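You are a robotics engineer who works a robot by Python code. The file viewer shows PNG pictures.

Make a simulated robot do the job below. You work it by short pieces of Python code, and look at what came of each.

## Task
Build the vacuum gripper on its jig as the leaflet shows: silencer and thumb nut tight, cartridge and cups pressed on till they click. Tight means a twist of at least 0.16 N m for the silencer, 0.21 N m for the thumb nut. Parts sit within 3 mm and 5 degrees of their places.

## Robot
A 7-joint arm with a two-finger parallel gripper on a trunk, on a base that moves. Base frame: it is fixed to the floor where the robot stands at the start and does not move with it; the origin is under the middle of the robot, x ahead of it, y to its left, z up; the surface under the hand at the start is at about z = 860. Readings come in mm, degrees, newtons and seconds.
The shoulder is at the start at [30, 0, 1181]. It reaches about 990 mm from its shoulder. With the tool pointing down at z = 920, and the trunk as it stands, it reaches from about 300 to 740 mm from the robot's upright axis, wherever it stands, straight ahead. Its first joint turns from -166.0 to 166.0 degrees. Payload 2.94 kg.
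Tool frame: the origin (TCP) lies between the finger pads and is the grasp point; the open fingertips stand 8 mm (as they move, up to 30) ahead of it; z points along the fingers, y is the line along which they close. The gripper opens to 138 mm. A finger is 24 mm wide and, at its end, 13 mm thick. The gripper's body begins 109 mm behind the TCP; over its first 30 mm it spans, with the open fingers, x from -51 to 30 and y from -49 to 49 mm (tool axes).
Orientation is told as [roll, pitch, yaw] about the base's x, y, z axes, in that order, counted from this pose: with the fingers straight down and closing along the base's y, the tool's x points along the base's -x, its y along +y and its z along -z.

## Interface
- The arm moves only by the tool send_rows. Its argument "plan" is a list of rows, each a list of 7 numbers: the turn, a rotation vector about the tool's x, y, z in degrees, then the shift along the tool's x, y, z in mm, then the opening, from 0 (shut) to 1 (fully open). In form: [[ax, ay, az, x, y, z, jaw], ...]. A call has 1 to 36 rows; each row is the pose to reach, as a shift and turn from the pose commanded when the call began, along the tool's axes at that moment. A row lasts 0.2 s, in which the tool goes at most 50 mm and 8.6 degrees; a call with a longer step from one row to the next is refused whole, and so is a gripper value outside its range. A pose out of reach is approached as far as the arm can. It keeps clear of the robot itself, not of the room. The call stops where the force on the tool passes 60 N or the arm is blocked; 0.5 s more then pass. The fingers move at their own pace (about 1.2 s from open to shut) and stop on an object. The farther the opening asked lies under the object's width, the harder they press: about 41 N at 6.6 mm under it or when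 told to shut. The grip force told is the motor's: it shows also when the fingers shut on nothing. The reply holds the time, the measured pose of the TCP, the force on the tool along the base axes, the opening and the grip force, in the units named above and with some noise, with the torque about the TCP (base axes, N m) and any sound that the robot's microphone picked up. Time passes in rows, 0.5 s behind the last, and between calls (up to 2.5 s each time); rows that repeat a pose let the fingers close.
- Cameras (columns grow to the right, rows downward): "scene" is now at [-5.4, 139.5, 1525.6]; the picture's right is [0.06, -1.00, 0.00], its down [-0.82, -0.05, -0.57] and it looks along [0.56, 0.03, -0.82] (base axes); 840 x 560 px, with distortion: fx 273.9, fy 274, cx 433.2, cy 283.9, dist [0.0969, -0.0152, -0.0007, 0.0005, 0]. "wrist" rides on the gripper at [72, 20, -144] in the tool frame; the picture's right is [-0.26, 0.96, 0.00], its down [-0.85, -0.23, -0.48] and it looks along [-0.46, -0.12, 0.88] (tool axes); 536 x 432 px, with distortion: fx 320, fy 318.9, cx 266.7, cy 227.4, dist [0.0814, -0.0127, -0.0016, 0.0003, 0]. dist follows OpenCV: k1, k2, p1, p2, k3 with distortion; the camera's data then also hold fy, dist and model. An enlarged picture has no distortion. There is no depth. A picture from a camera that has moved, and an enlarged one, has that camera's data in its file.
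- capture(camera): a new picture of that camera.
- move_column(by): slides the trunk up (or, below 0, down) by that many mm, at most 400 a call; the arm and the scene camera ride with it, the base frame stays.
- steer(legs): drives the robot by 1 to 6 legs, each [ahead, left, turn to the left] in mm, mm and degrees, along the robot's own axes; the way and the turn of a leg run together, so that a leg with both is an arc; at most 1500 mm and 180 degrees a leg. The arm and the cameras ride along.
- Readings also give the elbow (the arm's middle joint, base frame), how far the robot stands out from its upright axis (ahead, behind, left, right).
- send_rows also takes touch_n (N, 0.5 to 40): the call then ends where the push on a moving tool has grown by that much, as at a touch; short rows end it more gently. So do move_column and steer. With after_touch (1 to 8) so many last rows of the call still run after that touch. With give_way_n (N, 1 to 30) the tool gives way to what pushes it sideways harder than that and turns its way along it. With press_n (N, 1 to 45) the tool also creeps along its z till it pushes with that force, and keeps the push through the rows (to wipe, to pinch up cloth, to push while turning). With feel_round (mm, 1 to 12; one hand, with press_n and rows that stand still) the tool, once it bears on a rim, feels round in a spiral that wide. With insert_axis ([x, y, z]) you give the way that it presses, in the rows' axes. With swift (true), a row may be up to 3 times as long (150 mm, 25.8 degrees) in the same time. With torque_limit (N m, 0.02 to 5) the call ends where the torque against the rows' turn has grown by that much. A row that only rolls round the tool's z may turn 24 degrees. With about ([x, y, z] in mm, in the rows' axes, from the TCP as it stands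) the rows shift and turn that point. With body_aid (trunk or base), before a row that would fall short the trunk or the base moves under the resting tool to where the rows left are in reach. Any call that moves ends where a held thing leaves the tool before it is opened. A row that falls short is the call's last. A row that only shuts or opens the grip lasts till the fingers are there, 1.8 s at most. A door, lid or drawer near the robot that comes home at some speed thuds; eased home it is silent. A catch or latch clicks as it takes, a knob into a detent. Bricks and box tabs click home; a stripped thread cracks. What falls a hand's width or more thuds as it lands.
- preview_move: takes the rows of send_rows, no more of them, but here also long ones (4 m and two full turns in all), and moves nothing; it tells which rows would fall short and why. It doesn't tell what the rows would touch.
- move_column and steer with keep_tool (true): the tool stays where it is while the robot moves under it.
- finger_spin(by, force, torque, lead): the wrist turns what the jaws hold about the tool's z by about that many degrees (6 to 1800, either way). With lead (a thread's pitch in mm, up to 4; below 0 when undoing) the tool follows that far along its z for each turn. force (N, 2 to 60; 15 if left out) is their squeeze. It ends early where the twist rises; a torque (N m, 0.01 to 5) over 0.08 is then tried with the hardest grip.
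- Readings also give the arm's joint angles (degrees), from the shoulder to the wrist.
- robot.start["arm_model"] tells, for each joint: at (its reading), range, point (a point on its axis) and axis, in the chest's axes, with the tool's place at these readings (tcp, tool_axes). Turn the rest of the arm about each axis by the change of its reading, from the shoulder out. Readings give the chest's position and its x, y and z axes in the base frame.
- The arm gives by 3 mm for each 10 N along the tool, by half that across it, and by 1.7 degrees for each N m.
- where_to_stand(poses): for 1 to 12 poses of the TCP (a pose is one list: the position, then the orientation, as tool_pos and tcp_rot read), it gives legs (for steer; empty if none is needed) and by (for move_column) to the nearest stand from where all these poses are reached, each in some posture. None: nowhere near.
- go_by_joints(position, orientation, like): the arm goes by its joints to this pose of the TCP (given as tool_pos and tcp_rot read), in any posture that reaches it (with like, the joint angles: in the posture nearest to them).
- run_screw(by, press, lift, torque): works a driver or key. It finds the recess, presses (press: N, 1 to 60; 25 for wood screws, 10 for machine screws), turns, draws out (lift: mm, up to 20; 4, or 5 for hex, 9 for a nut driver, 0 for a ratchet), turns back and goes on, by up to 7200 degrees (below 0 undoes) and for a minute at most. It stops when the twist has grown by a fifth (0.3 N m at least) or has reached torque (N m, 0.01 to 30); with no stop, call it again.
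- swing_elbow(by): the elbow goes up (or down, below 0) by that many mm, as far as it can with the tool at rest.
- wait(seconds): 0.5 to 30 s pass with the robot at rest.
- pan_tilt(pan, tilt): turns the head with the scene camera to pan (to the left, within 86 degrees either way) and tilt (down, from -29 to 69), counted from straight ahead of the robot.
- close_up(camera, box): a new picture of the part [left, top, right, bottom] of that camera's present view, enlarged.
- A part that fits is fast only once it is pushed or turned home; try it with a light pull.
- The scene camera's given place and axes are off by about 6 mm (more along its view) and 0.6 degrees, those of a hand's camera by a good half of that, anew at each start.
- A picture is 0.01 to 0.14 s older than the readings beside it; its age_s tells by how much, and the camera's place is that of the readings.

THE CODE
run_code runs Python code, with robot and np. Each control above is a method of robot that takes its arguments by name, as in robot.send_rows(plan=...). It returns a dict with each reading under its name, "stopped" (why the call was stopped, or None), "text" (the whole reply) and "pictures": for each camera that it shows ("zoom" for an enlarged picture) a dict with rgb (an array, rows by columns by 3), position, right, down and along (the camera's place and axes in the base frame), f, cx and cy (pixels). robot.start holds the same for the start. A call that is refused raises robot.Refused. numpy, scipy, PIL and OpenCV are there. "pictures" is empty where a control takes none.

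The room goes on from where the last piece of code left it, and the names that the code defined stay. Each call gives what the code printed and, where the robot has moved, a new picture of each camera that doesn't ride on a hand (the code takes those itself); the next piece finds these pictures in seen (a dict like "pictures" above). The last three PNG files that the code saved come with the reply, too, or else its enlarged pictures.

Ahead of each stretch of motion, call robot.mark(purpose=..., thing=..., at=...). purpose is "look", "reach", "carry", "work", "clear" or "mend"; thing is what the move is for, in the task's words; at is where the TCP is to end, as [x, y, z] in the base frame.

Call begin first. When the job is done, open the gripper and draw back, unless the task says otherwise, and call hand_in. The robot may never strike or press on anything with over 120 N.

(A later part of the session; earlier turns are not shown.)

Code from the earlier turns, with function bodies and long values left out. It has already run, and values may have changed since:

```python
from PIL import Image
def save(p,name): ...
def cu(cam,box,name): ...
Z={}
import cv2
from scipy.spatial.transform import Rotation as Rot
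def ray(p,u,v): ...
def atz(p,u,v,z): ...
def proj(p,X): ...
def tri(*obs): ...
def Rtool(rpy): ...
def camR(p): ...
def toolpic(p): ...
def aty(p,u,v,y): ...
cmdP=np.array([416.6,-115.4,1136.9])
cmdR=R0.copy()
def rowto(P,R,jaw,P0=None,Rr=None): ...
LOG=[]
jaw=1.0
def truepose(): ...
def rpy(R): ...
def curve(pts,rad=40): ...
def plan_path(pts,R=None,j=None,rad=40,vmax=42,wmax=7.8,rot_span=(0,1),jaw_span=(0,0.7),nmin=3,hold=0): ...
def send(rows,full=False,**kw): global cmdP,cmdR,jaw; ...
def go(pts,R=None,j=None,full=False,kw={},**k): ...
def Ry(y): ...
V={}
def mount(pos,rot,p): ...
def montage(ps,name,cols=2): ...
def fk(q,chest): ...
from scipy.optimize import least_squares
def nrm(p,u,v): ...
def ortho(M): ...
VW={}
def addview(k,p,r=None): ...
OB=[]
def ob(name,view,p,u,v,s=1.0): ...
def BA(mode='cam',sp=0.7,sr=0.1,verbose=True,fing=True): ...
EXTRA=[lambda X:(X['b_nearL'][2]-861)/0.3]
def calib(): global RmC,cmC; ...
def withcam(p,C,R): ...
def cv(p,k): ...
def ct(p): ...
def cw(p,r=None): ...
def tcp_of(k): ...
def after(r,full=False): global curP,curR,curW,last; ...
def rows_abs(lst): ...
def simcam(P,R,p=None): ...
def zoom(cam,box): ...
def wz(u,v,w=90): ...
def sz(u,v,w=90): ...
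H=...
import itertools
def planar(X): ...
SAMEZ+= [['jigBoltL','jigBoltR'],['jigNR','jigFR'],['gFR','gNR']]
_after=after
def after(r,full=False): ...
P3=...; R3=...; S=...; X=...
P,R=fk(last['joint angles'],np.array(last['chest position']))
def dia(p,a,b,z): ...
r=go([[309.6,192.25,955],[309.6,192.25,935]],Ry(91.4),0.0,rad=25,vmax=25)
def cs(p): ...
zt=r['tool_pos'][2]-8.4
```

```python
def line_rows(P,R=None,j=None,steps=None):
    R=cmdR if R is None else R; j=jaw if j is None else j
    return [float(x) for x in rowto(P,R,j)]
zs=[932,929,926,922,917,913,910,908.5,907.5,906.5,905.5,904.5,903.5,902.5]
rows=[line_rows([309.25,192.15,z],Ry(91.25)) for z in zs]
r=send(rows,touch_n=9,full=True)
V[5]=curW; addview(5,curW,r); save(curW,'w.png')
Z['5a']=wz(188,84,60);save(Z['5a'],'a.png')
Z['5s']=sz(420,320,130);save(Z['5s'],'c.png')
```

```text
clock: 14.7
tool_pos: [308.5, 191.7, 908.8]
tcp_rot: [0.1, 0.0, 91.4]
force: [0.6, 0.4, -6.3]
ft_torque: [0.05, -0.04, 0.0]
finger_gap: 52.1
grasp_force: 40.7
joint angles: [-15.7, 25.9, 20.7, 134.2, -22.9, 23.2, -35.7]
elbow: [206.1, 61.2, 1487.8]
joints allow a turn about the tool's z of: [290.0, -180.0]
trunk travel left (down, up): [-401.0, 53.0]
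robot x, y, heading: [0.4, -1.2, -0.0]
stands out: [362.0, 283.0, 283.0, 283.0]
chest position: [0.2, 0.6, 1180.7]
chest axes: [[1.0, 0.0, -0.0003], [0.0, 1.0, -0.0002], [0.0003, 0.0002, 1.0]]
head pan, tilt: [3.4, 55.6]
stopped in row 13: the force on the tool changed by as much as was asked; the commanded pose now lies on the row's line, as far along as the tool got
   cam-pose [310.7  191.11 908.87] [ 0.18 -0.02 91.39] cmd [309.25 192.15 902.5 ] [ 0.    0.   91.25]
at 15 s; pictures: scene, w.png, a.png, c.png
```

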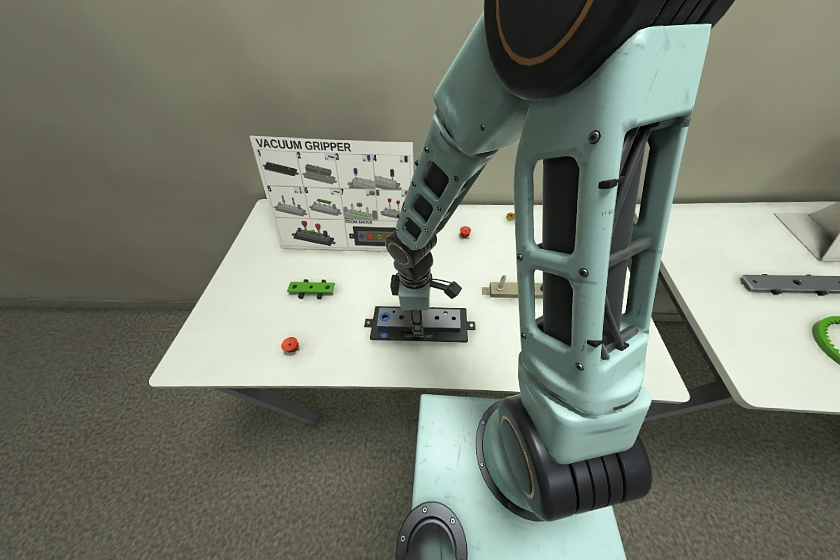

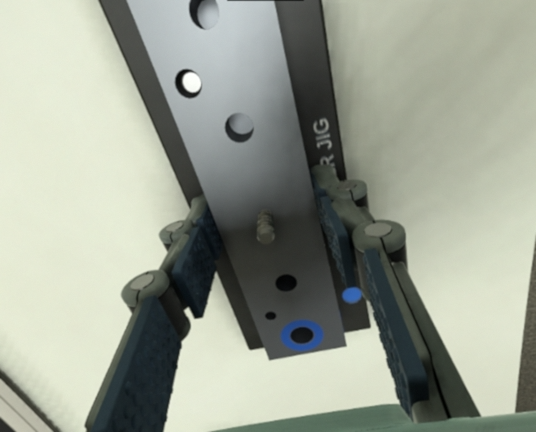

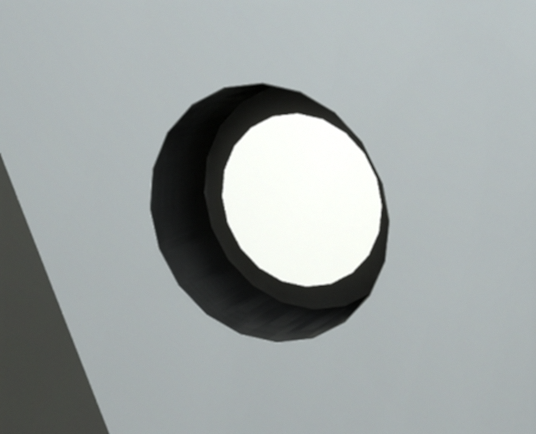

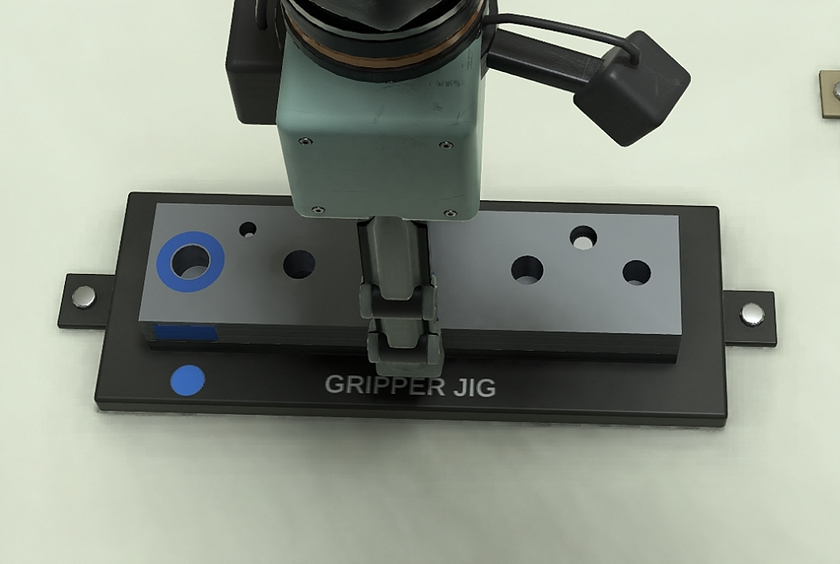

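```python
cmdP[2]=908.7
addview('S5',Z['5s'])
ob('pB',5,Z['5a'],303,200,2)
Z['5e']=wz(215,105,110);Z['5f']=wz(300,315,115)
robot.mark(purpose='clear',thing='gripper body',at=[309,192,950])
r=send([line_rows(cmdP+[0,0,-0.4],j=0.48)])
robot.mark(purpose='reach',thing='cartridge',at=[427.6,-144.5,914])
c=X['cartTop'];print(c)
r=go([[309.25,192.15,1000],[c[0],c[1],1000],[c[0],c[1],914]],Ry(91.4),0.30,rad=45,jaw_span=(0.2,0.7),vmax=38)
V[6]=curW; addview(6,curW,r); save(curW,'w.png')
Z['6a']=wz(265,205,100);save(Z['6a'],'a.png')
montage([Z['5e'],Z['5f']],'b.png')
```

```text
t 15.3 stop None pos [308.7, 191.8, 908.9] [0.1, 0.0, 91.4] F [-0.3, 0.0, 0.3] T [-0.02, 0.01, -0.02] gap 66.5 0.1
   > joints allow a turn about the tool's z of: [290.0, -180.0]
   cam-pose [310.91 191.21 908.92] [ 0.17 -0.06 91.4 ] cmd [309.25 192.15 908.3 ] [ 0.    0.   91.25]
[ 427.76 -144.69  903.61]
t 19.2 stop None pos [427.9, -145.5, 913.7] [0.2, -0.1, 91.5] F [0.4, 0.3, -0.8] T [-0.01, 0.01, 0.01] gap 41.5 0.0
   > joints allow a turn about the tool's z of: [340.0, -110.0]
   cam-pose [ 429.21 -145.96  914.69] [ 0.09 -0.09 91.55] cmd [ 427.76 -144.69  914.  ] [ 0.   0.  91.4]
at 19 s; pictures: scene, w.png, a.png, b.png
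```

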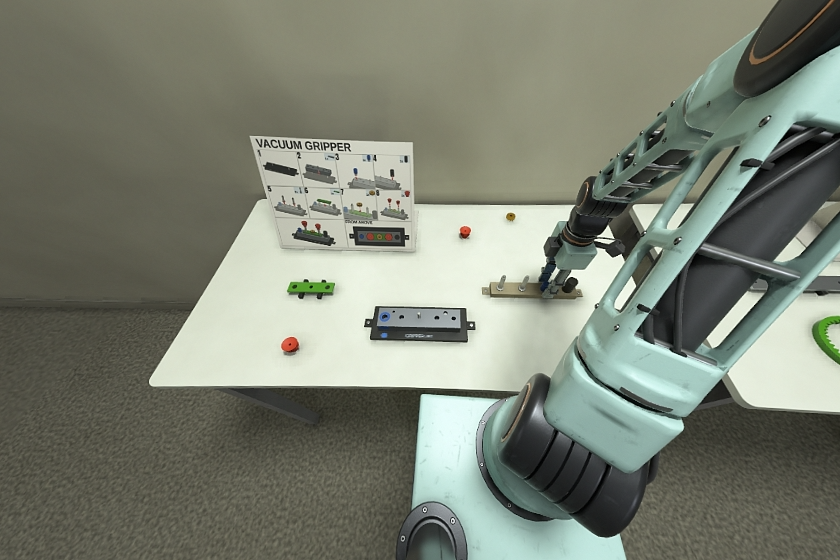

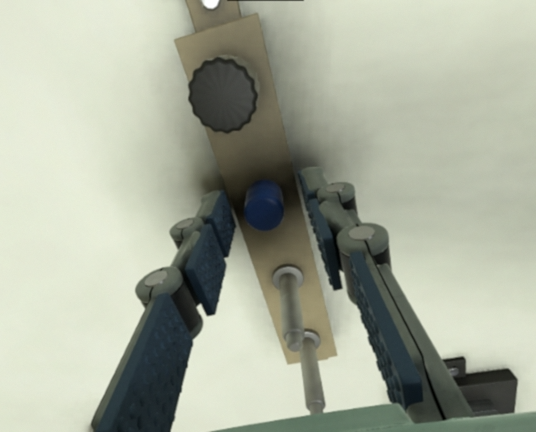

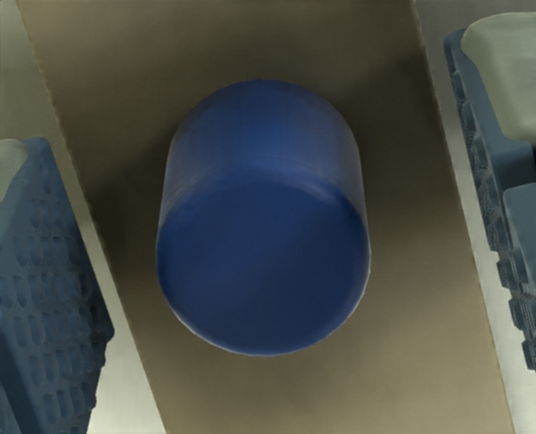

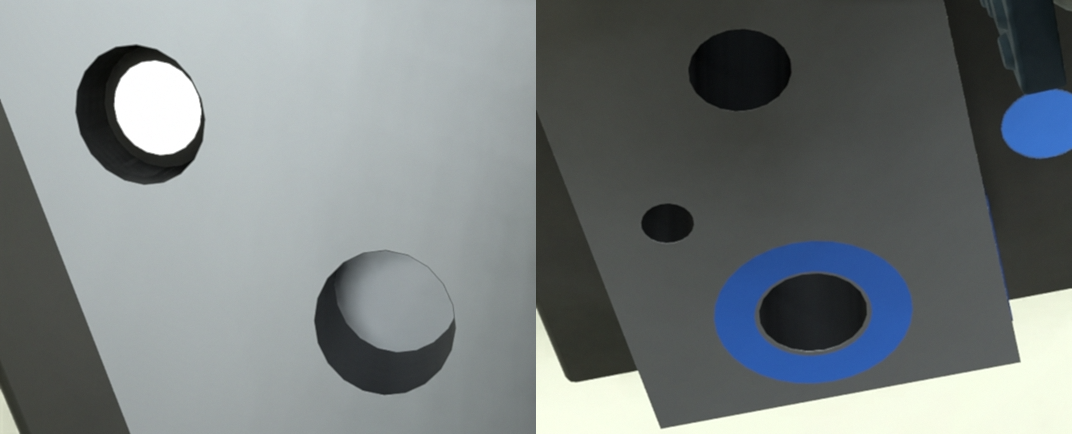

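```python
print(atz(ct(Z['6a']),264,267,10.1), atz(ct(Z['6a']),262,160,34))
Z['6b']=wz(222,90,115);Z['6c']=wz(297,310,125);Z['6d']=wz(313,385,90);Z['6e']=wz(480,385,100)
montage([Z[k] for k in('6b','6c','6d','6e')],'a.png')
Z['6s']=sz(420,320,100);save(Z['6s'],'c.png');addview('S6',Z['6s'])
```

```text
[-0.   -0.74 10.1 ] [ 1.2  -0.83 34.  ]
at 19 s; pictures: a.png, c.png
```

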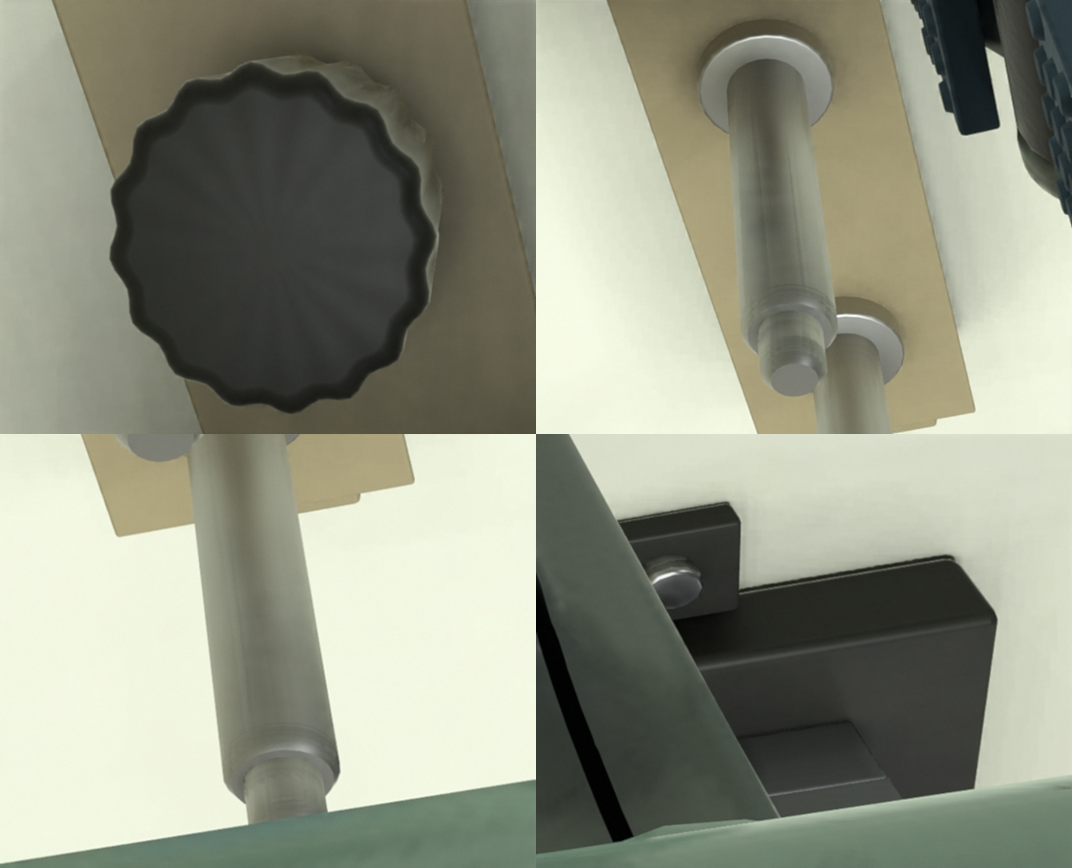

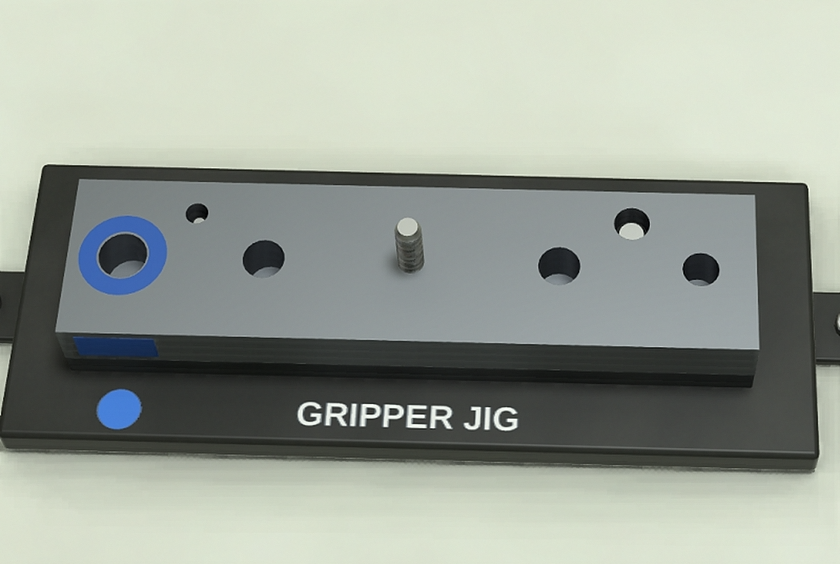

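```python
ob('silTop',6,Z['6b'],271,240,4);ob('stem2top',6,Z['6c'],793.5-536,379.5,1.5);ob('rackFL',6,Z['6d'],117,536-434,2);ob('rackNL',6,Z['6d'],414,483-434,2);ob('jigNR',6,Z['6e'],995-536,620-434,3);ob('jigTabNR',6,Z['6e'],740-536,518-434,3);ob('cartTop',6,Z['6a'],264,269,4)
for k,s,w in [('blue',(123,255),('5f',813.5-536,312.5)),('pinS',(197,213.7),('5f',667.5-536,223)),('stemL',(263.5,258.5),('5f',740-536,69.5)),('stemR',(559.3,266),('5e',385,322)),('pinB',(632,224),('5e',140.5,114.5))]:
    ob('j_'+k,'S6',Z['6s'],*s);ob('j_'+k,5,Z[w[0]],w[1],w[2],3)
ob('j_sil','S6',Z['6s'],701,269.7)
ob('j_nearR','S6',Z['6s'],759,349);ob('j_nearR',6,Z['6e'],885-536,777-434,2)
SAMEZ.append(['j_blue','j_pinS','j_stemL','j_stemR','j_pinB','j_sil','j_nearR'])
S=BA('read');calib();X=S['X']
for k in SAMEZ[-1]+['silTop','stem1top','stem2top','cartTop','col1','col2']: print(k,X[k])
r=send([line_rows(cmdP+[0.5,0,0],j=0.0)]*4)
Z['7a']=wz(265,205,100)
robot.mark(purpose='carry',thing='cartridge',at=[306.6,279.8,935])
hb=X['j_blue']
r=go([cmdP+[0,0,95],[hb[0],hb[1],1005],[hb[0],hb[1],968]],Ry(91.4),0.0,rad=45,vmax=38)
V[7]=curW; addview(7,curW,r); save(curW,'w.png')
Z['7b']=wz(265,195,110);montage([Z['7a'],Z['7b']],'a.png')
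Z['7s']=sz(390,312,60);save(Z['7s'],'c.png')
```

```text
read cost 100.50613457921048 scene [-0.56 -0.38  0.05  7.37  0.44 -7.24] wrist [ 0.01 -0.17 -0.47 -1.32 -1.16  5.66] sd [0.1  0.09 0.12 0.61 0.36 1.22]
  view 0 [-0.04  0.07  0.02  0.03  0.13  1.01]
  view 1 [-0.06 -0.04  0.05  0.32 -0.16  0.07]
  view 2 [ 0.    0.01 -0.   -0.14  0.11  0.23]
  view 3 [ 0.05 -0.03  0.05 -0.64 -0.15 -0.53]
  view 4 [-0.  0.  0. -0. -0. -0.]
  view 5 [-0.02 -0.   -0.11  1.99 -0.16 -5.85]
  view 6 [ 0.15  0.13  0.02 -0.83  0.35  0.48]
  bad [('silTop', 'S', 2.2), ('pB', 'S', 2.3), ('pB', 3, 2.3), ('j_nearR', 6, 18.1)]
  fing [ 11.9  -69.1    6.24] [12.13 69.1   6.74]
  fing [-11.87 -69.1    6.15] [-12.15  69.1    6.91]
  fing [ 12.23 -39.    24.07] [12.74 39.   23.84]
  fing [-11.4  -39.    24.07] [-11.29  39.    24.08]
j_blue [308.57 281.66 891.97]
j_pinS [324.3  260.87 891.96]
j_stemL [309.87 238.09 891.97]
j_stemR [312.44 146.76 891.97]
j_pinB [328.3  124.96 891.96]
j_sil [314.33 103.21 891.95]
j_nearR [288.93  84.91 891.89]
silTop [ 429.81 -205.4   921.42]
stem1top [424.5  -25.01 938.72]
stem2top [426.39 -85.23 938.73]
cartTop [ 427.8  -144.88  903.59]
col1 [424.36 -24.89 883.65]
col2 [425.77 -85.04 883.65]
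t 20.5 stop None pos [427.8, -145.5, 913.5] [0.2, -0.1, 91.5] F [-0.1, -0.2, -0.3] T [-0.01, -0.04, 0.02] gap 20.8 41.2
   > mean force: [0.21, -0.25, 0.16]
   > joints allow a turn about the tool's z of: [340.0, -110.0]
   cam-pose [ 429.07 -145.98  914.48] [ 0.07 -0.09 91.54] cmd [ 428.26 -144.69  914.  ] [ 0.   0.  91.4]
t 24.6 stop None pos [308.5, 281.0, 968.3] [0.2, -0.1, 91.5] F [0.3, 0.7, 0.0] T [-0.02, -0.01, 0.0] gap 20.8 40.7
   > joints allow a turn about the tool's z of: [270.0, -180.0]
   cam-pose [310.21 280.18 968.25] [ 0.1  -0.15 91.53] cmd [308.57 281.66 968.  ] [ 0.   0.  91.4]
at 25 s; pictures: scene, w.png, a.png, c.png
```

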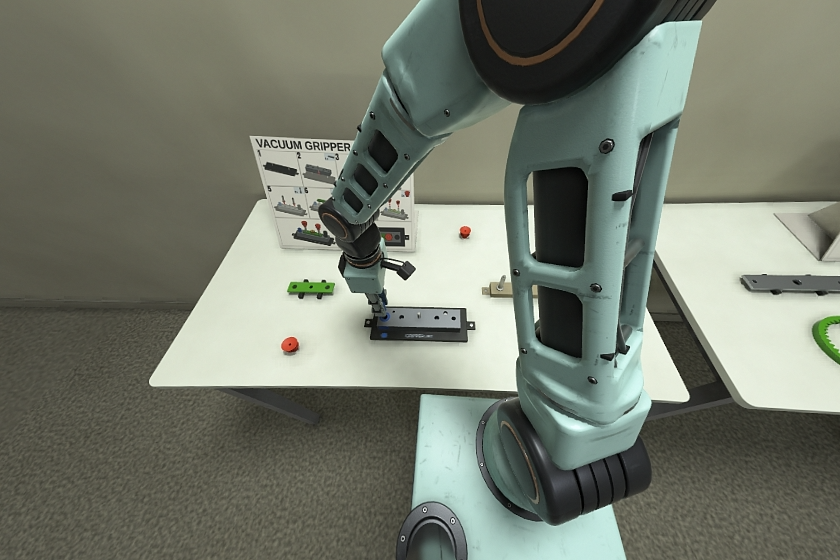

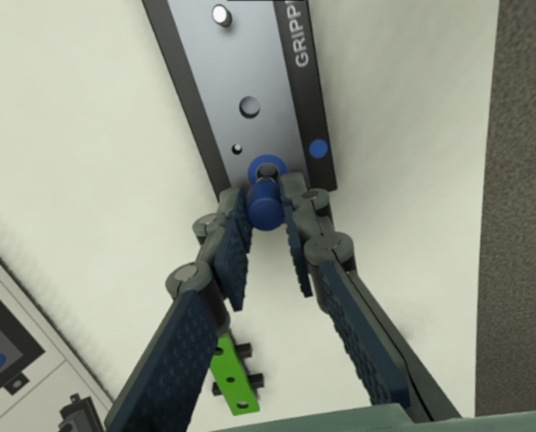

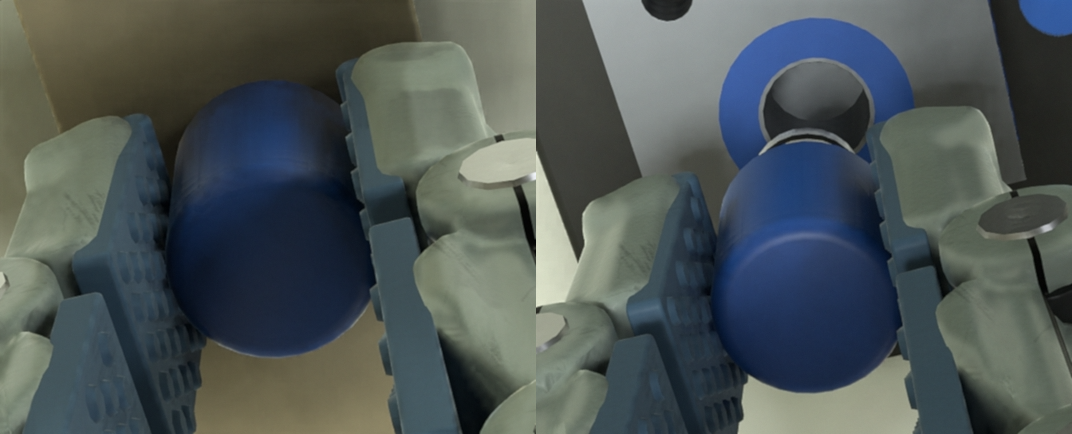

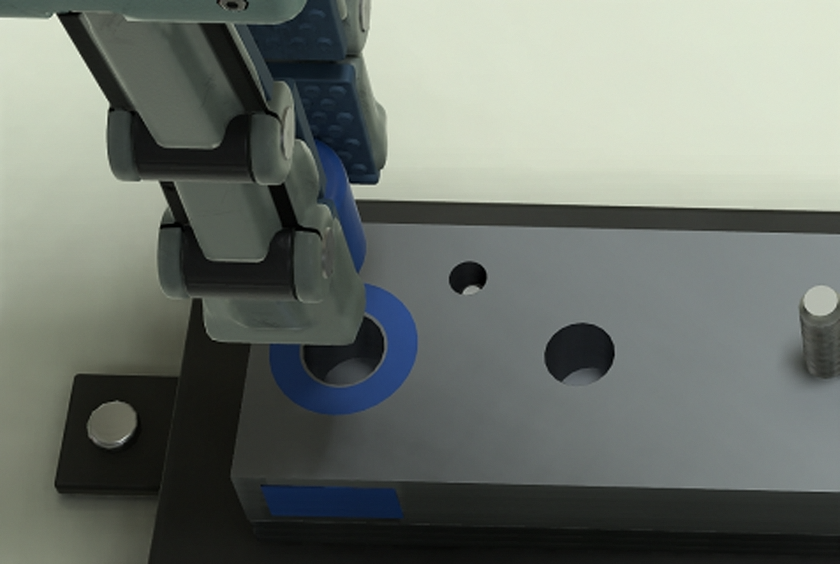

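```python
OB=[o for o in OB if not(o[0]=='j_nearR' and o[1]==6)]
from scipy.ndimage import map_coordinates, gaussian_filter
def fitcirc(p,c,rad,win=1.0,arc=(0,360),show=None,fixr=False,it=3,n=90):
    # circle in the plane z=c[2] of p's frame
    im=gaussian_filter(p['rgb'].astype(float),(1,1,0)); c=np.array(c,float); h,w=im.shape[:2]
    def pr(P):
        d=P-p['position'];z=d@p['along'];return np.stack([p['cx']+p['f']*(d@p['right'])/z,p['cy']+p['f']*(d@p['down'])/z],-1)
    for k in range(it):
        an=np.radians(np.linspace(arc[0],arc[1],n,endpoint=False)); e=np.stack([np.cos(an),np.sin(an),0*an],1)
        ww=win if k==0 else max(win/(1+k),0.25); rr=np.linspace(rad-ww,rad+ww,41)
        P=c+e[:,None,:]*rr[None,:,None]; uv=pr(P)
        val=np.stack([map_coordinates(im[...,ch],[uv[...,1],uv[...,0]],order=1,mode='nearest') for ch in range(3)],-1)
        g=np.linalg.norm(np.gradient(gaussian_filter(val,(0,1.5,0)),axis=1),axis=-1); i=g.argmax(1)
        ok=(i>0)&(i<40)&(uv[...,0].min(1)>0)&(uv[...,0].max(1)<w-1)&(uv[...,1].min(1)>0)&(uv[...,1].max(1)<h-1)
        pts=P[np.arange(n),i][ok]
        f=lambda x:np.linalg.norm(pts[:,:2]-x[:2],axis=1)-(rad if fixr else x[2])
        s=least_squares(f,[c[0],c[1],rad],loss='cauchy',f_scale=0.08); c[:2]=s.x[:2]; rad=rad if fixr else s.x[2]
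    if show is not None:
        for q in pr(c+e*rad)[::2]: cv2.circle(show,(int(round(q[0])),int(round(q[1]))),1,(255,255,0),-1)
    return c,round(float(rad),2),round(float(np.median(np.abs(s.fun))),3),pr(c)
def wat(P,w=90):
    return wz(*proj(cw(curW),P),w)
S=BA('read',verbose=False);calib();X=S['X']
ims=[]
for k,rad in(('j_stemL',6.4),('j_pinS',3.4)):
    z=wat(X[k],70);im=z['rgb'].copy();f=fitcirc(cw(z),X[k],rad,1.5,show=im);print(k,X[k],f);ims.append(im);ob(k,7,z,*f[3],2)
Z['7c']=wz(222,20,70);Z['7d']=wz(235,375,110)
montage(ims+[Z['7c'],Z['7d']],'a.png')
Z['7e']=wz(267,178,60);im=Z['7e']['rgb'].copy()
print(fitcirc(cw(Z['7e']),X['j_blue'],13.4,1.2,arc=(170,360),show=im))
Image.fromarray(cv2.resize(im,None,fx=2,fy=2)).save('b.png')
```

```text
read cost 23.122818309709878 scene [-0.54 -0.25  0.2   5.98 -0.21 -5.78] wrist [ 0.12 -0.12 -0.37 -1.57 -0.69  5.34] sd [0.09 0.09 0.11 0.6  0.34 1.2 ]
j_stemL [307.62 236.76 900.  ] (array([308.09, 236.69, 900.  ]), 6.4, 0.025, array([262.41, 215.35]))
j_pinS [321.88 259.19 900.  ] (array([322.58, 259.24, 900.  ]), 3.47, 0.02, array([260.08, 217.83]))
(array([306.92, 279.93, 900.  ]), 13.5, 0.02, array([272.95, 181.27]))
at 25 s; pictures: a.png, b.png
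```

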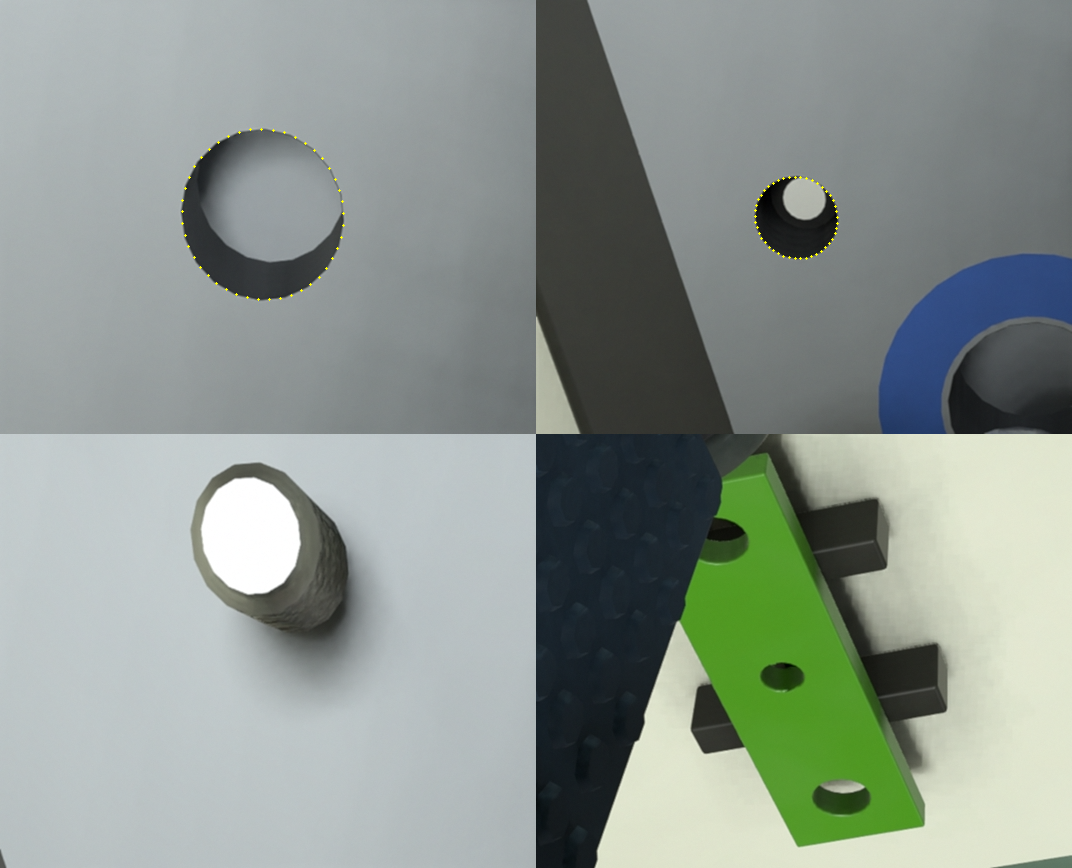

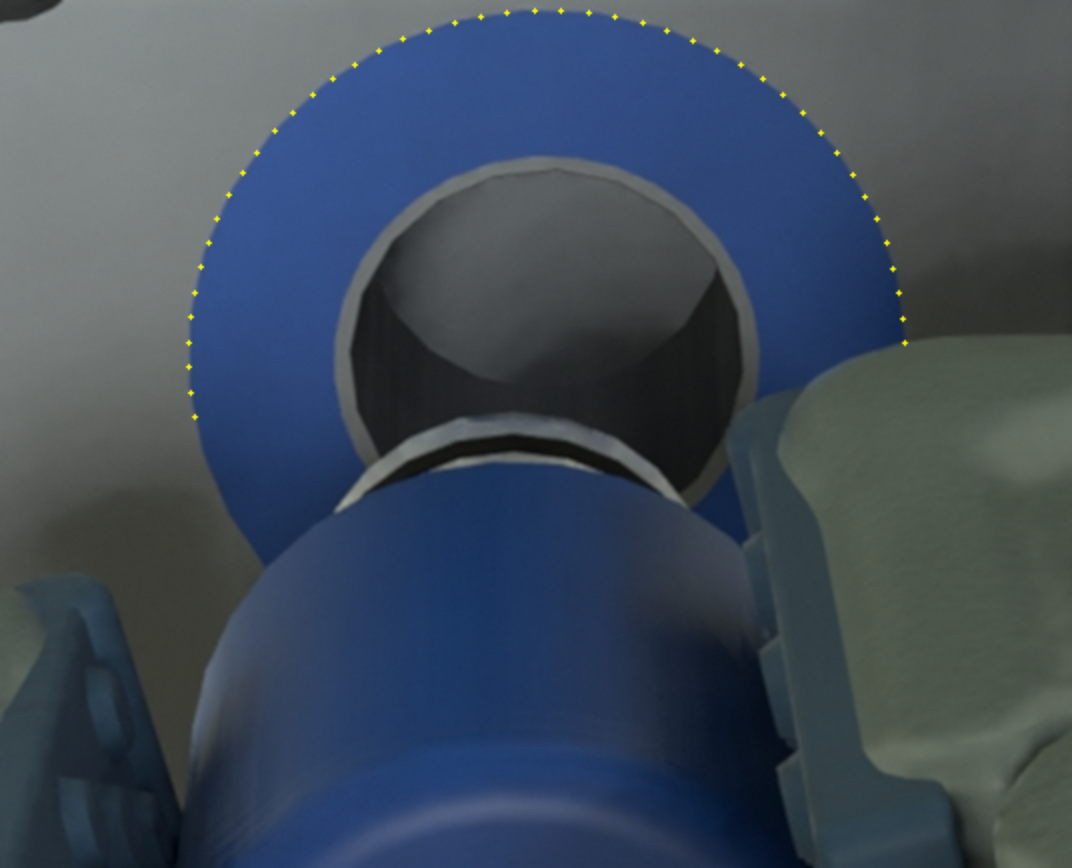

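```python
ob('j_blue',7,Z['7e'],272.95,181.27,2)
ob('j_stud',7,Z['7c'],251,535.5-434,2);ob('j_stud','S6',Z['6s'],407,226.5)
ob('gM','S',Z['green'],426.5,274.5,1.5);ob('gM',7,Z['7d'],782-536,676-434,1.5)
ob('gL','S',Z['green'],229.5,270,1.5);ob('gL',7,Z['7d'],841.5-536,797.5-434,1.5)
ob('gR','S',Z['green'],624,278.5,1.5)
ob('gNR',7,Z['7d'],767-536,474-434,2);ob('gNL','S',Z['green'],139,328,1.5);ob('gNL',7,Z['7d'],923-536,826-434,2);ob('gFL','S',Z['green'],182,211,1.5);ob('gFL',7,Z['7d'],799-536,846-434,2)
SAMEZ=[g for g in SAMEZ if 'gFR' not in g]+[['gFR','gNR','gNL','gFL','gM','gL','gR']]
S=BA('read');calib();X=S['X']
im=Z['7b']['rgb'].copy();t=ct(Z['7b'])
print('top',fitcirc(t,[0,0,11],10.4,1.2,arc=(125,265),show=im))
print('bot',fitcirc(t,[0,0,34],10.4,1.2,arc=(-50,80),show=im,fixr=True))
t2=ct(Z['7e'])
for z in (48,50,52,54): print('shank',z,atz(t2,256,207,z),atz(t2,168,255,z),atz(t2,345,253,z))
Image.fromarray(im).save('a.png')
P7,R7=tcp_of(7);print(P7,rpy(R7));print('hole in tool',R7.T@(X['j_blue']-P7))
for k in X:
    if k[0] in 'jg': print(k,X[k])
```

```text
read cost 24.60903856928349 scene [-0.55 -0.25  0.23  5.95 -0.4  -5.64] wrist [ 0.11 -0.13 -0.34 -1.57 -0.66  5.41] sd [0.09 0.09 0.09 0.59 0.33 1.18]
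  view 0 [ 0.02  0.03 -0.04  0.18  0.24  0.42]
  view 1 [-0.06  0.    0.    0.17 -0.36 -0.36]
  view 2 [-0.    0.    0.   -0.12 -0.07  0.16]
  view 3 [ 0.05 -0.06 -0.    0.05 -0.13 -0.27]
  view 4 [-0. -0.  0. -0.  0.  0.]
  view 5 [-0.01 -0.    0.02  0.61 -0.   -0.12]
  view 6 [ 0.04  0.03  0.03 -0.55  0.42  0.11]
  view 7 [ 0.01 -0.    0.01 -0.29  0.02 -0.22]
  bad []
  fing [ 11.87 -69.1    6.04] [11.98 69.1   6.33]
  fing [-11.87 -69.1    5.87] [-12.34  69.1    6.68]
  fing [ 12.14 -39.    23.95] [12.76 39.   23.09]
  fing [-11.44 -39.    23.82] [-11.42  39.    23.79]
top (array([-0.36, -0.06, 11.  ]), 10.24, 0.019, array([271.68, 308.62]))
bot (array([-0.05, -0.01, 34.  ]), 10.4, 0.106, array([272.1 , 221.31]))
shank 48 [ 6.45  1.55 48.  ] [ 4.65 -5.21 48.  ] [ 1.66  6.62 48.  ]
shank 50 [ 5.76  1.36 50.  ] [ 3.94 -5.47 50.  ] [ 0.93  6.49 50.  ]
shank 52 [ 5.07  1.17 52.  ] [ 3.24 -5.74 52.  ] [ 0.19  6.35 52.  ]
shank 54 [ 4.39  0.98 54.  ] [ 2.53 -6.   54.  ] [-0.55  6.22 54.  ]
[308.21 281.02 968.08] [ 0.2  -0.11 91.51]
hole in tool [ 1.27  1.4  67.96]
gFL [414.51 566.28 877.78]
gFR [417.94 444.2  877.78]
gL [399.3  550.01 877.78]
gM [400.55 504.82 877.78]
gNL [383.03 565.16 877.78]
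gNR [386.01 443.34 877.79]
gR [401.89 459.79 877.78]
j_blue [306.61 279.84 900.12]
j_nearR [286.22  86.19 900.12]
j_pinB [325.93 125.18 900.12]
j_pinS [322.18 259.21 900.12]
j_sil [311.41 103.82 900.12]
j_stemL [307.77 236.74 900.12]
j_stemR [310.33 146.71 900.12]
j_stud [308.96 191.76 923.58]
jigBoltL [305.58 329.14 866.34]
jigBoltR [312.86  54.7  866.34]
jigFR [358.78  68.89 871.78]
jigNR [266.13  66.56 871.78]
jigTabFR [324.5   45.67 863.65]
jigTabNR [301.44  45.06 863.23]
at 25 s; pictures: a.png
```

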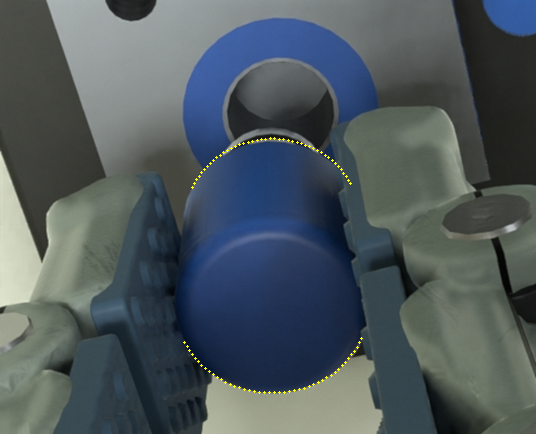

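```python
d=X['j_blue']-(P7+R7@np.array([0.05,0,49]));print(d)
tx,ty=cmdP[:2]+d[:2]
def fixz(r):
    if r['stopped'] is not None: cmdP[2]=r['tool_pos'][2]
rows=[line_rows([tx,ty,z]) for z in [964,959,955,952,950,948,946,944,942,940.5,939,937.5,936,934.5,933,931.5,930]]
r=send(rows,touch_n=6);fixz(r)
save(curW,'w.png');save(wz(265,195,110),'a.png')
```

```text
[ -1.43  -1.22 -18.96]
t 27.7 stop stopped in row 13: the force on the tool changed by as much as was asked; the commanded pose now lies on the row's line, as far along as the tool got pos [307.5, 278.6, 939.1] [0.2, 0.0, 91.6] F [0.1, -0.6, -0.7] T [0.04, -0.01, 0.02] gap 20.8 40.6
   > joints allow a turn about the tool's z of: [270.0, -180.0]
   > stopped in row 13: the force on the tool changed by as much as was asked; the commanded pose now lies on the row's line, as far along as the tool got
   cam-pose [307.89 278.64 940.74] [ 0.09 -0.06 91.49] cmd [307.14 280.44 930.  ] [ 0.   0.  91.4]
at 28 s; pictures: scene, w.png, a.png
```

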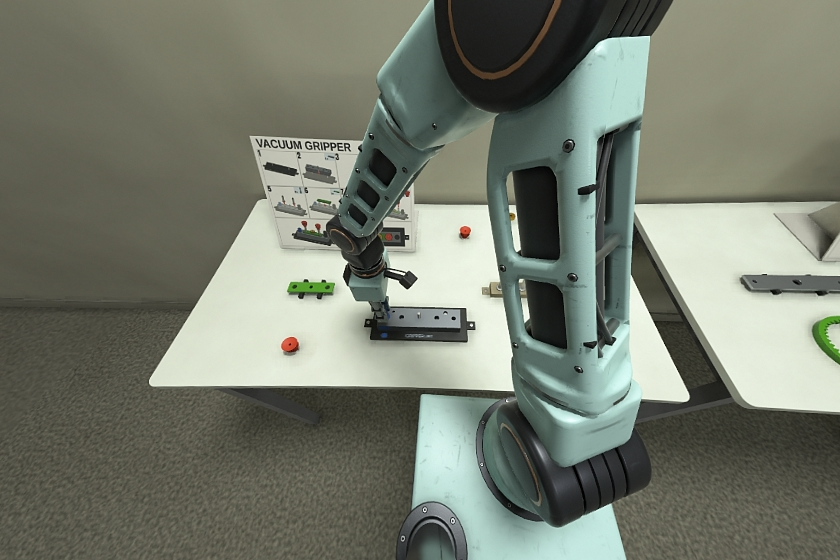

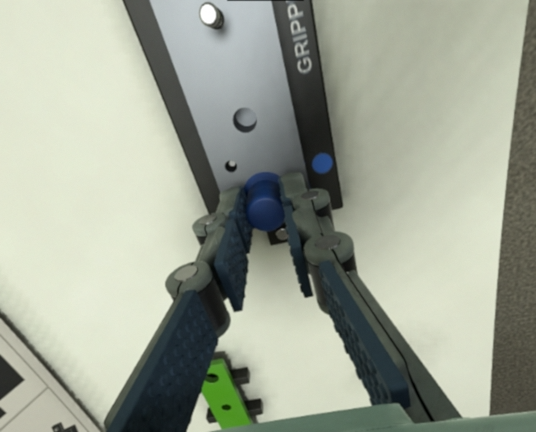

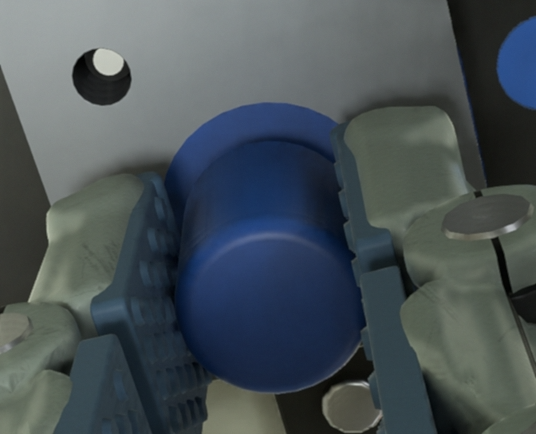

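```python
def bodyfit(keys=(('j_stemL',6.4),('j_pinS',3.47)),w=70):
    out=[]
    for k,rad in keys:
        z=wat(X[k],w);f=fitcirc(cw(z),X[k],rad,1.8);out.append(f[0]-X[k]);print('   ',k,f[0]-X[k],f[1],f[2])
    return np.mean(out,0)
bodyfit()
robot.mark(purpose='work',thing='cartridge',at=[306.6,279.8,934])
z0=cmdP[2]
rows=[line_rows([tx,ty,z0-1.0*i]) for i in range(1,18)]
r=send(rows,touch_n=33);fixz(r)
save(curW,'w.png');Z['8a']=wz(265,195,110);save(Z['8a'],'a.png')
bodyfit();print('top',fitcirc(ct(Z['8a']),[0,0,11],10.3,1.2,arc=(125,265)))
```

```text
j_stemL [ 1.  -0.8  0. ] 6.37 0.029
    j_pinS [ 0.92 -0.89  0.  ] 3.45 0.005
t 31.3 stop None pos [306.5, 279.8, 933.3] [-0.1, -0.1, 91.5] F [-2.5, -2.8, 28.6] T [-0.12, 0.1, -0.01] gap 20.8 41.2
   > joints allow a turn about the tool's z of: [270.0, -180.0]
   > heard: snap
   cam-pose [310.25 278.5  934.91] [-0.02 -0.16 91.49] cmd [307.14 280.44 922.1 ] [ 0.   0.  91.4]
    j_stemL [0.06 0.42 0.  ] 6.36 0.025
    j_pinS [0.05 0.33 0.  ] 3.45 0.002
top (array([-0.47, -0.  , 11.  ]), 10.31, 0.043, array([272.46, 309.38]))
at 31 s; pictures: scene, w.png, a.png
```

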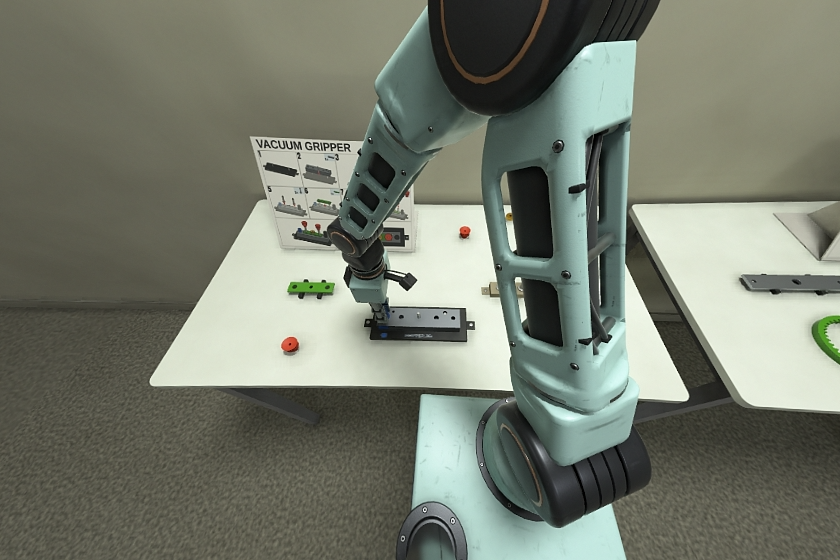

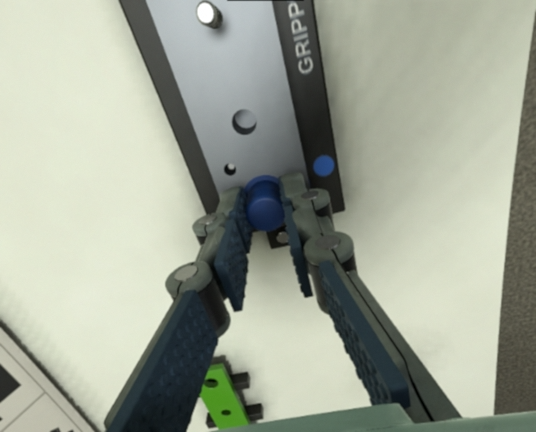

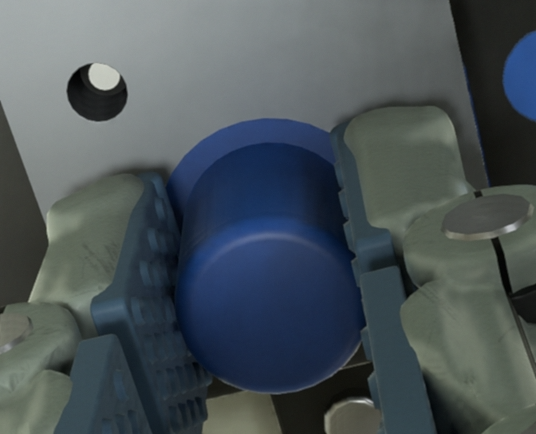

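```python
rows=[line_rows([tx,ty,z]) for z in [925,928,930.5,932,932.8,932.8,932.8]]
r=send(rows)
bodyfit()
```

```text
t 32.8 stop None pos [306.7, 279.8, 933.4] [0.2, 0.0, 91.5] F [0.5, 0.5, -0.5] T [0.04, 0.0, 0.01] gap 20.8 40.8
   > mean force: [-0.34, 0.0, 1.07]
   > joints allow a turn about the tool's z of: [270.0, -180.0]
   cam-pose [309.21 279.07 934.51] [ 0.12 -0.12 91.42] cmd [307.14 280.44 932.8 ] [ 0.   0.  91.4]
    j_stemL [0.07 0.38 0.  ] 6.36 0.027
    j_pinS [0.01 0.25 0.  ] 3.45 0.026
at 33 s; pictures: scene, 139_zoom.png, 140_zoom.png
```

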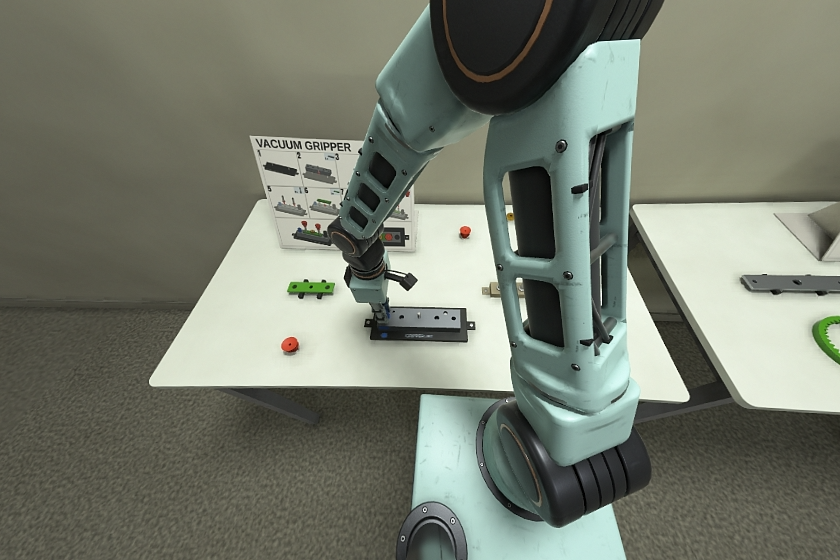

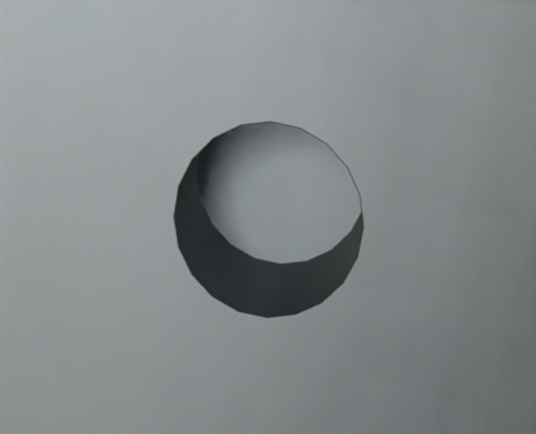

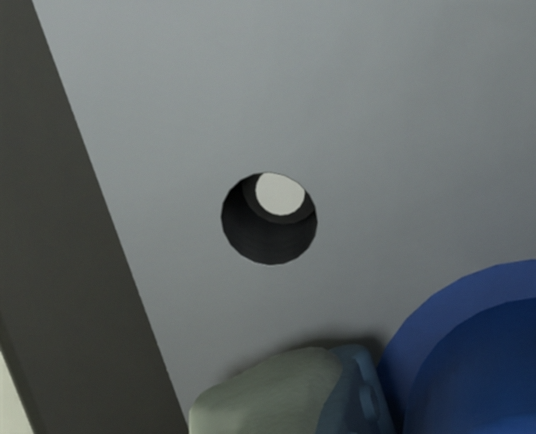

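```python
r=send([line_rows([tx,ty,z]) for z in [933.8,934.3,934.3,934.3,934.3]])
bodyfit();save(curW,'w.png')
```

```text
t 33.9 stop None pos [306.7, 279.8, 933.4] [0.2, 0.0, 91.5] F [0.5, -0.5, -3.0] T [0.01, 0.06, -0.03] gap 20.8 40.9
   > mean force: [-0.2, 0.16, -3.67]
   > joints allow a turn about the tool's z of: [270.0, -180.0]
   cam-pose [309.18 279.14 934.49] [ 0.12 -0.11 91.43] cmd [307.14 280.44 934.3 ] [ 0.   0.  91.4]
    j_stemL [0.07 0.37 0.  ] 6.36 0.028
    j_pinS [-0.    0.24  0.  ] 3.45 0.024
at 34 s; pictures: scene, w.png
```

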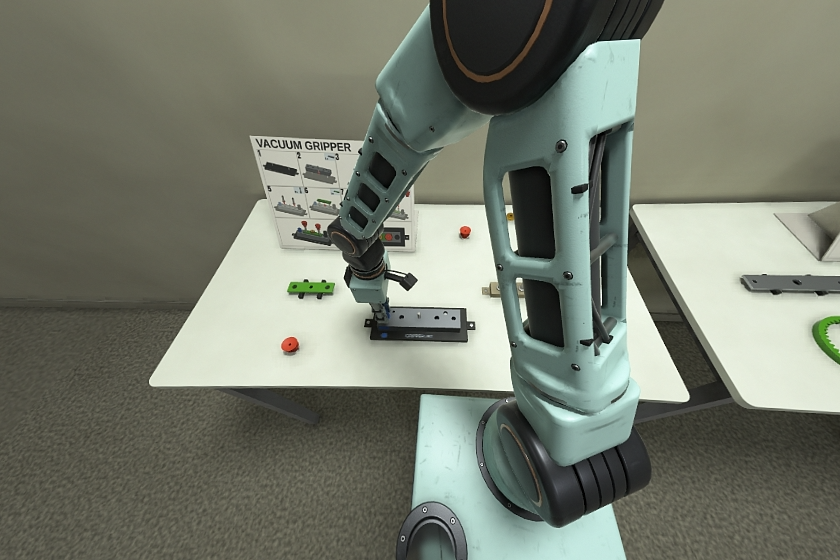

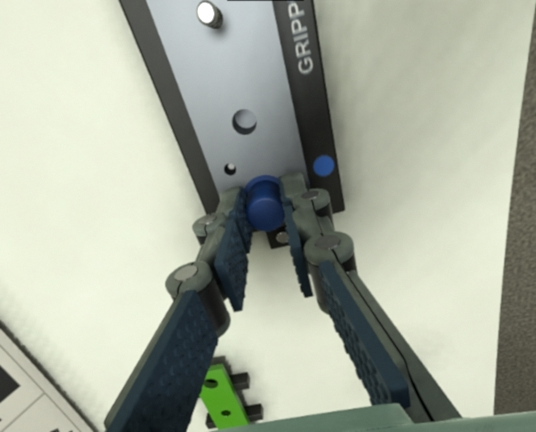

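```python
robot.mark(purpose='clear',thing='cartridge',at=[306.6,279.8,975])
r=send([line_rows([tx,ty,933.4],j=0.33)])
cmdP+=[-0.45,-0.55,0.4]
c=X['silTop'];print(c)
robot.mark(purpose='reach',thing='silencer',at=[c[0],c[1],923.5])
r=go([[cmdP[0],cmdP[1],1000],[c[0],c[1],1000],[c[0],c[1],923.5]],Ry(91.4),0.33,rad=42,vmax=40)
V[8]=curW; addview(8,curW,r); save(curW,'w.png')
Z['8a']=wz(265,210,110);im=Z['8a']['rgb'].copy()
print(fitcirc(ct(Z['8a']),[0,0,r['tool_pos'][2]-921.5+1],13.3,1.5,arc=(110,280),show=im));Image.fromarray(im).save('a.png')
Z['8s']=sz(420,320,100);save(Z['8s'],'c.png')
```

```text
t 34.7 stop None pos [307.0, 280.0, 933.6] [0.2, 0.0, 91.5] F [0.0, 0.1, -0.2] T [0.02, 0.0, 0.02] gap 45.2 0.1
   > joints allow a turn about the tool's z of: [270.0, -180.0]
   cam-pose [309.52 279.35 934.7 ] [ 0.11 -0.11 91.42] cmd [307.14 280.44 933.4 ] [ 0.   0.  91.4]
[ 429.75 -205.28  921.48]
t 38.9 stop None pos [430.7, -206.3, 925.0] [0.2, 0.0, 91.5] F [0.0, 0.0, -0.1] T [-0.02, 0.0, 0.01] gap 45.2 0.0
   > joints allow a turn about the tool's z of: [340.0, -100.0]
   cam-pose [ 431.06 -207.12  925.63] [ 0.24 -0.09 91.45] cmd [ 429.75 -205.28  923.5 ] [ 0.   0.  91.4]
(array([-1.47, -0.31,  4.5 ]), 12.79, 0.213, array([271.86, 273.44]))
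at 39 s; pictures: scene, w.png, a.png, c.png
```

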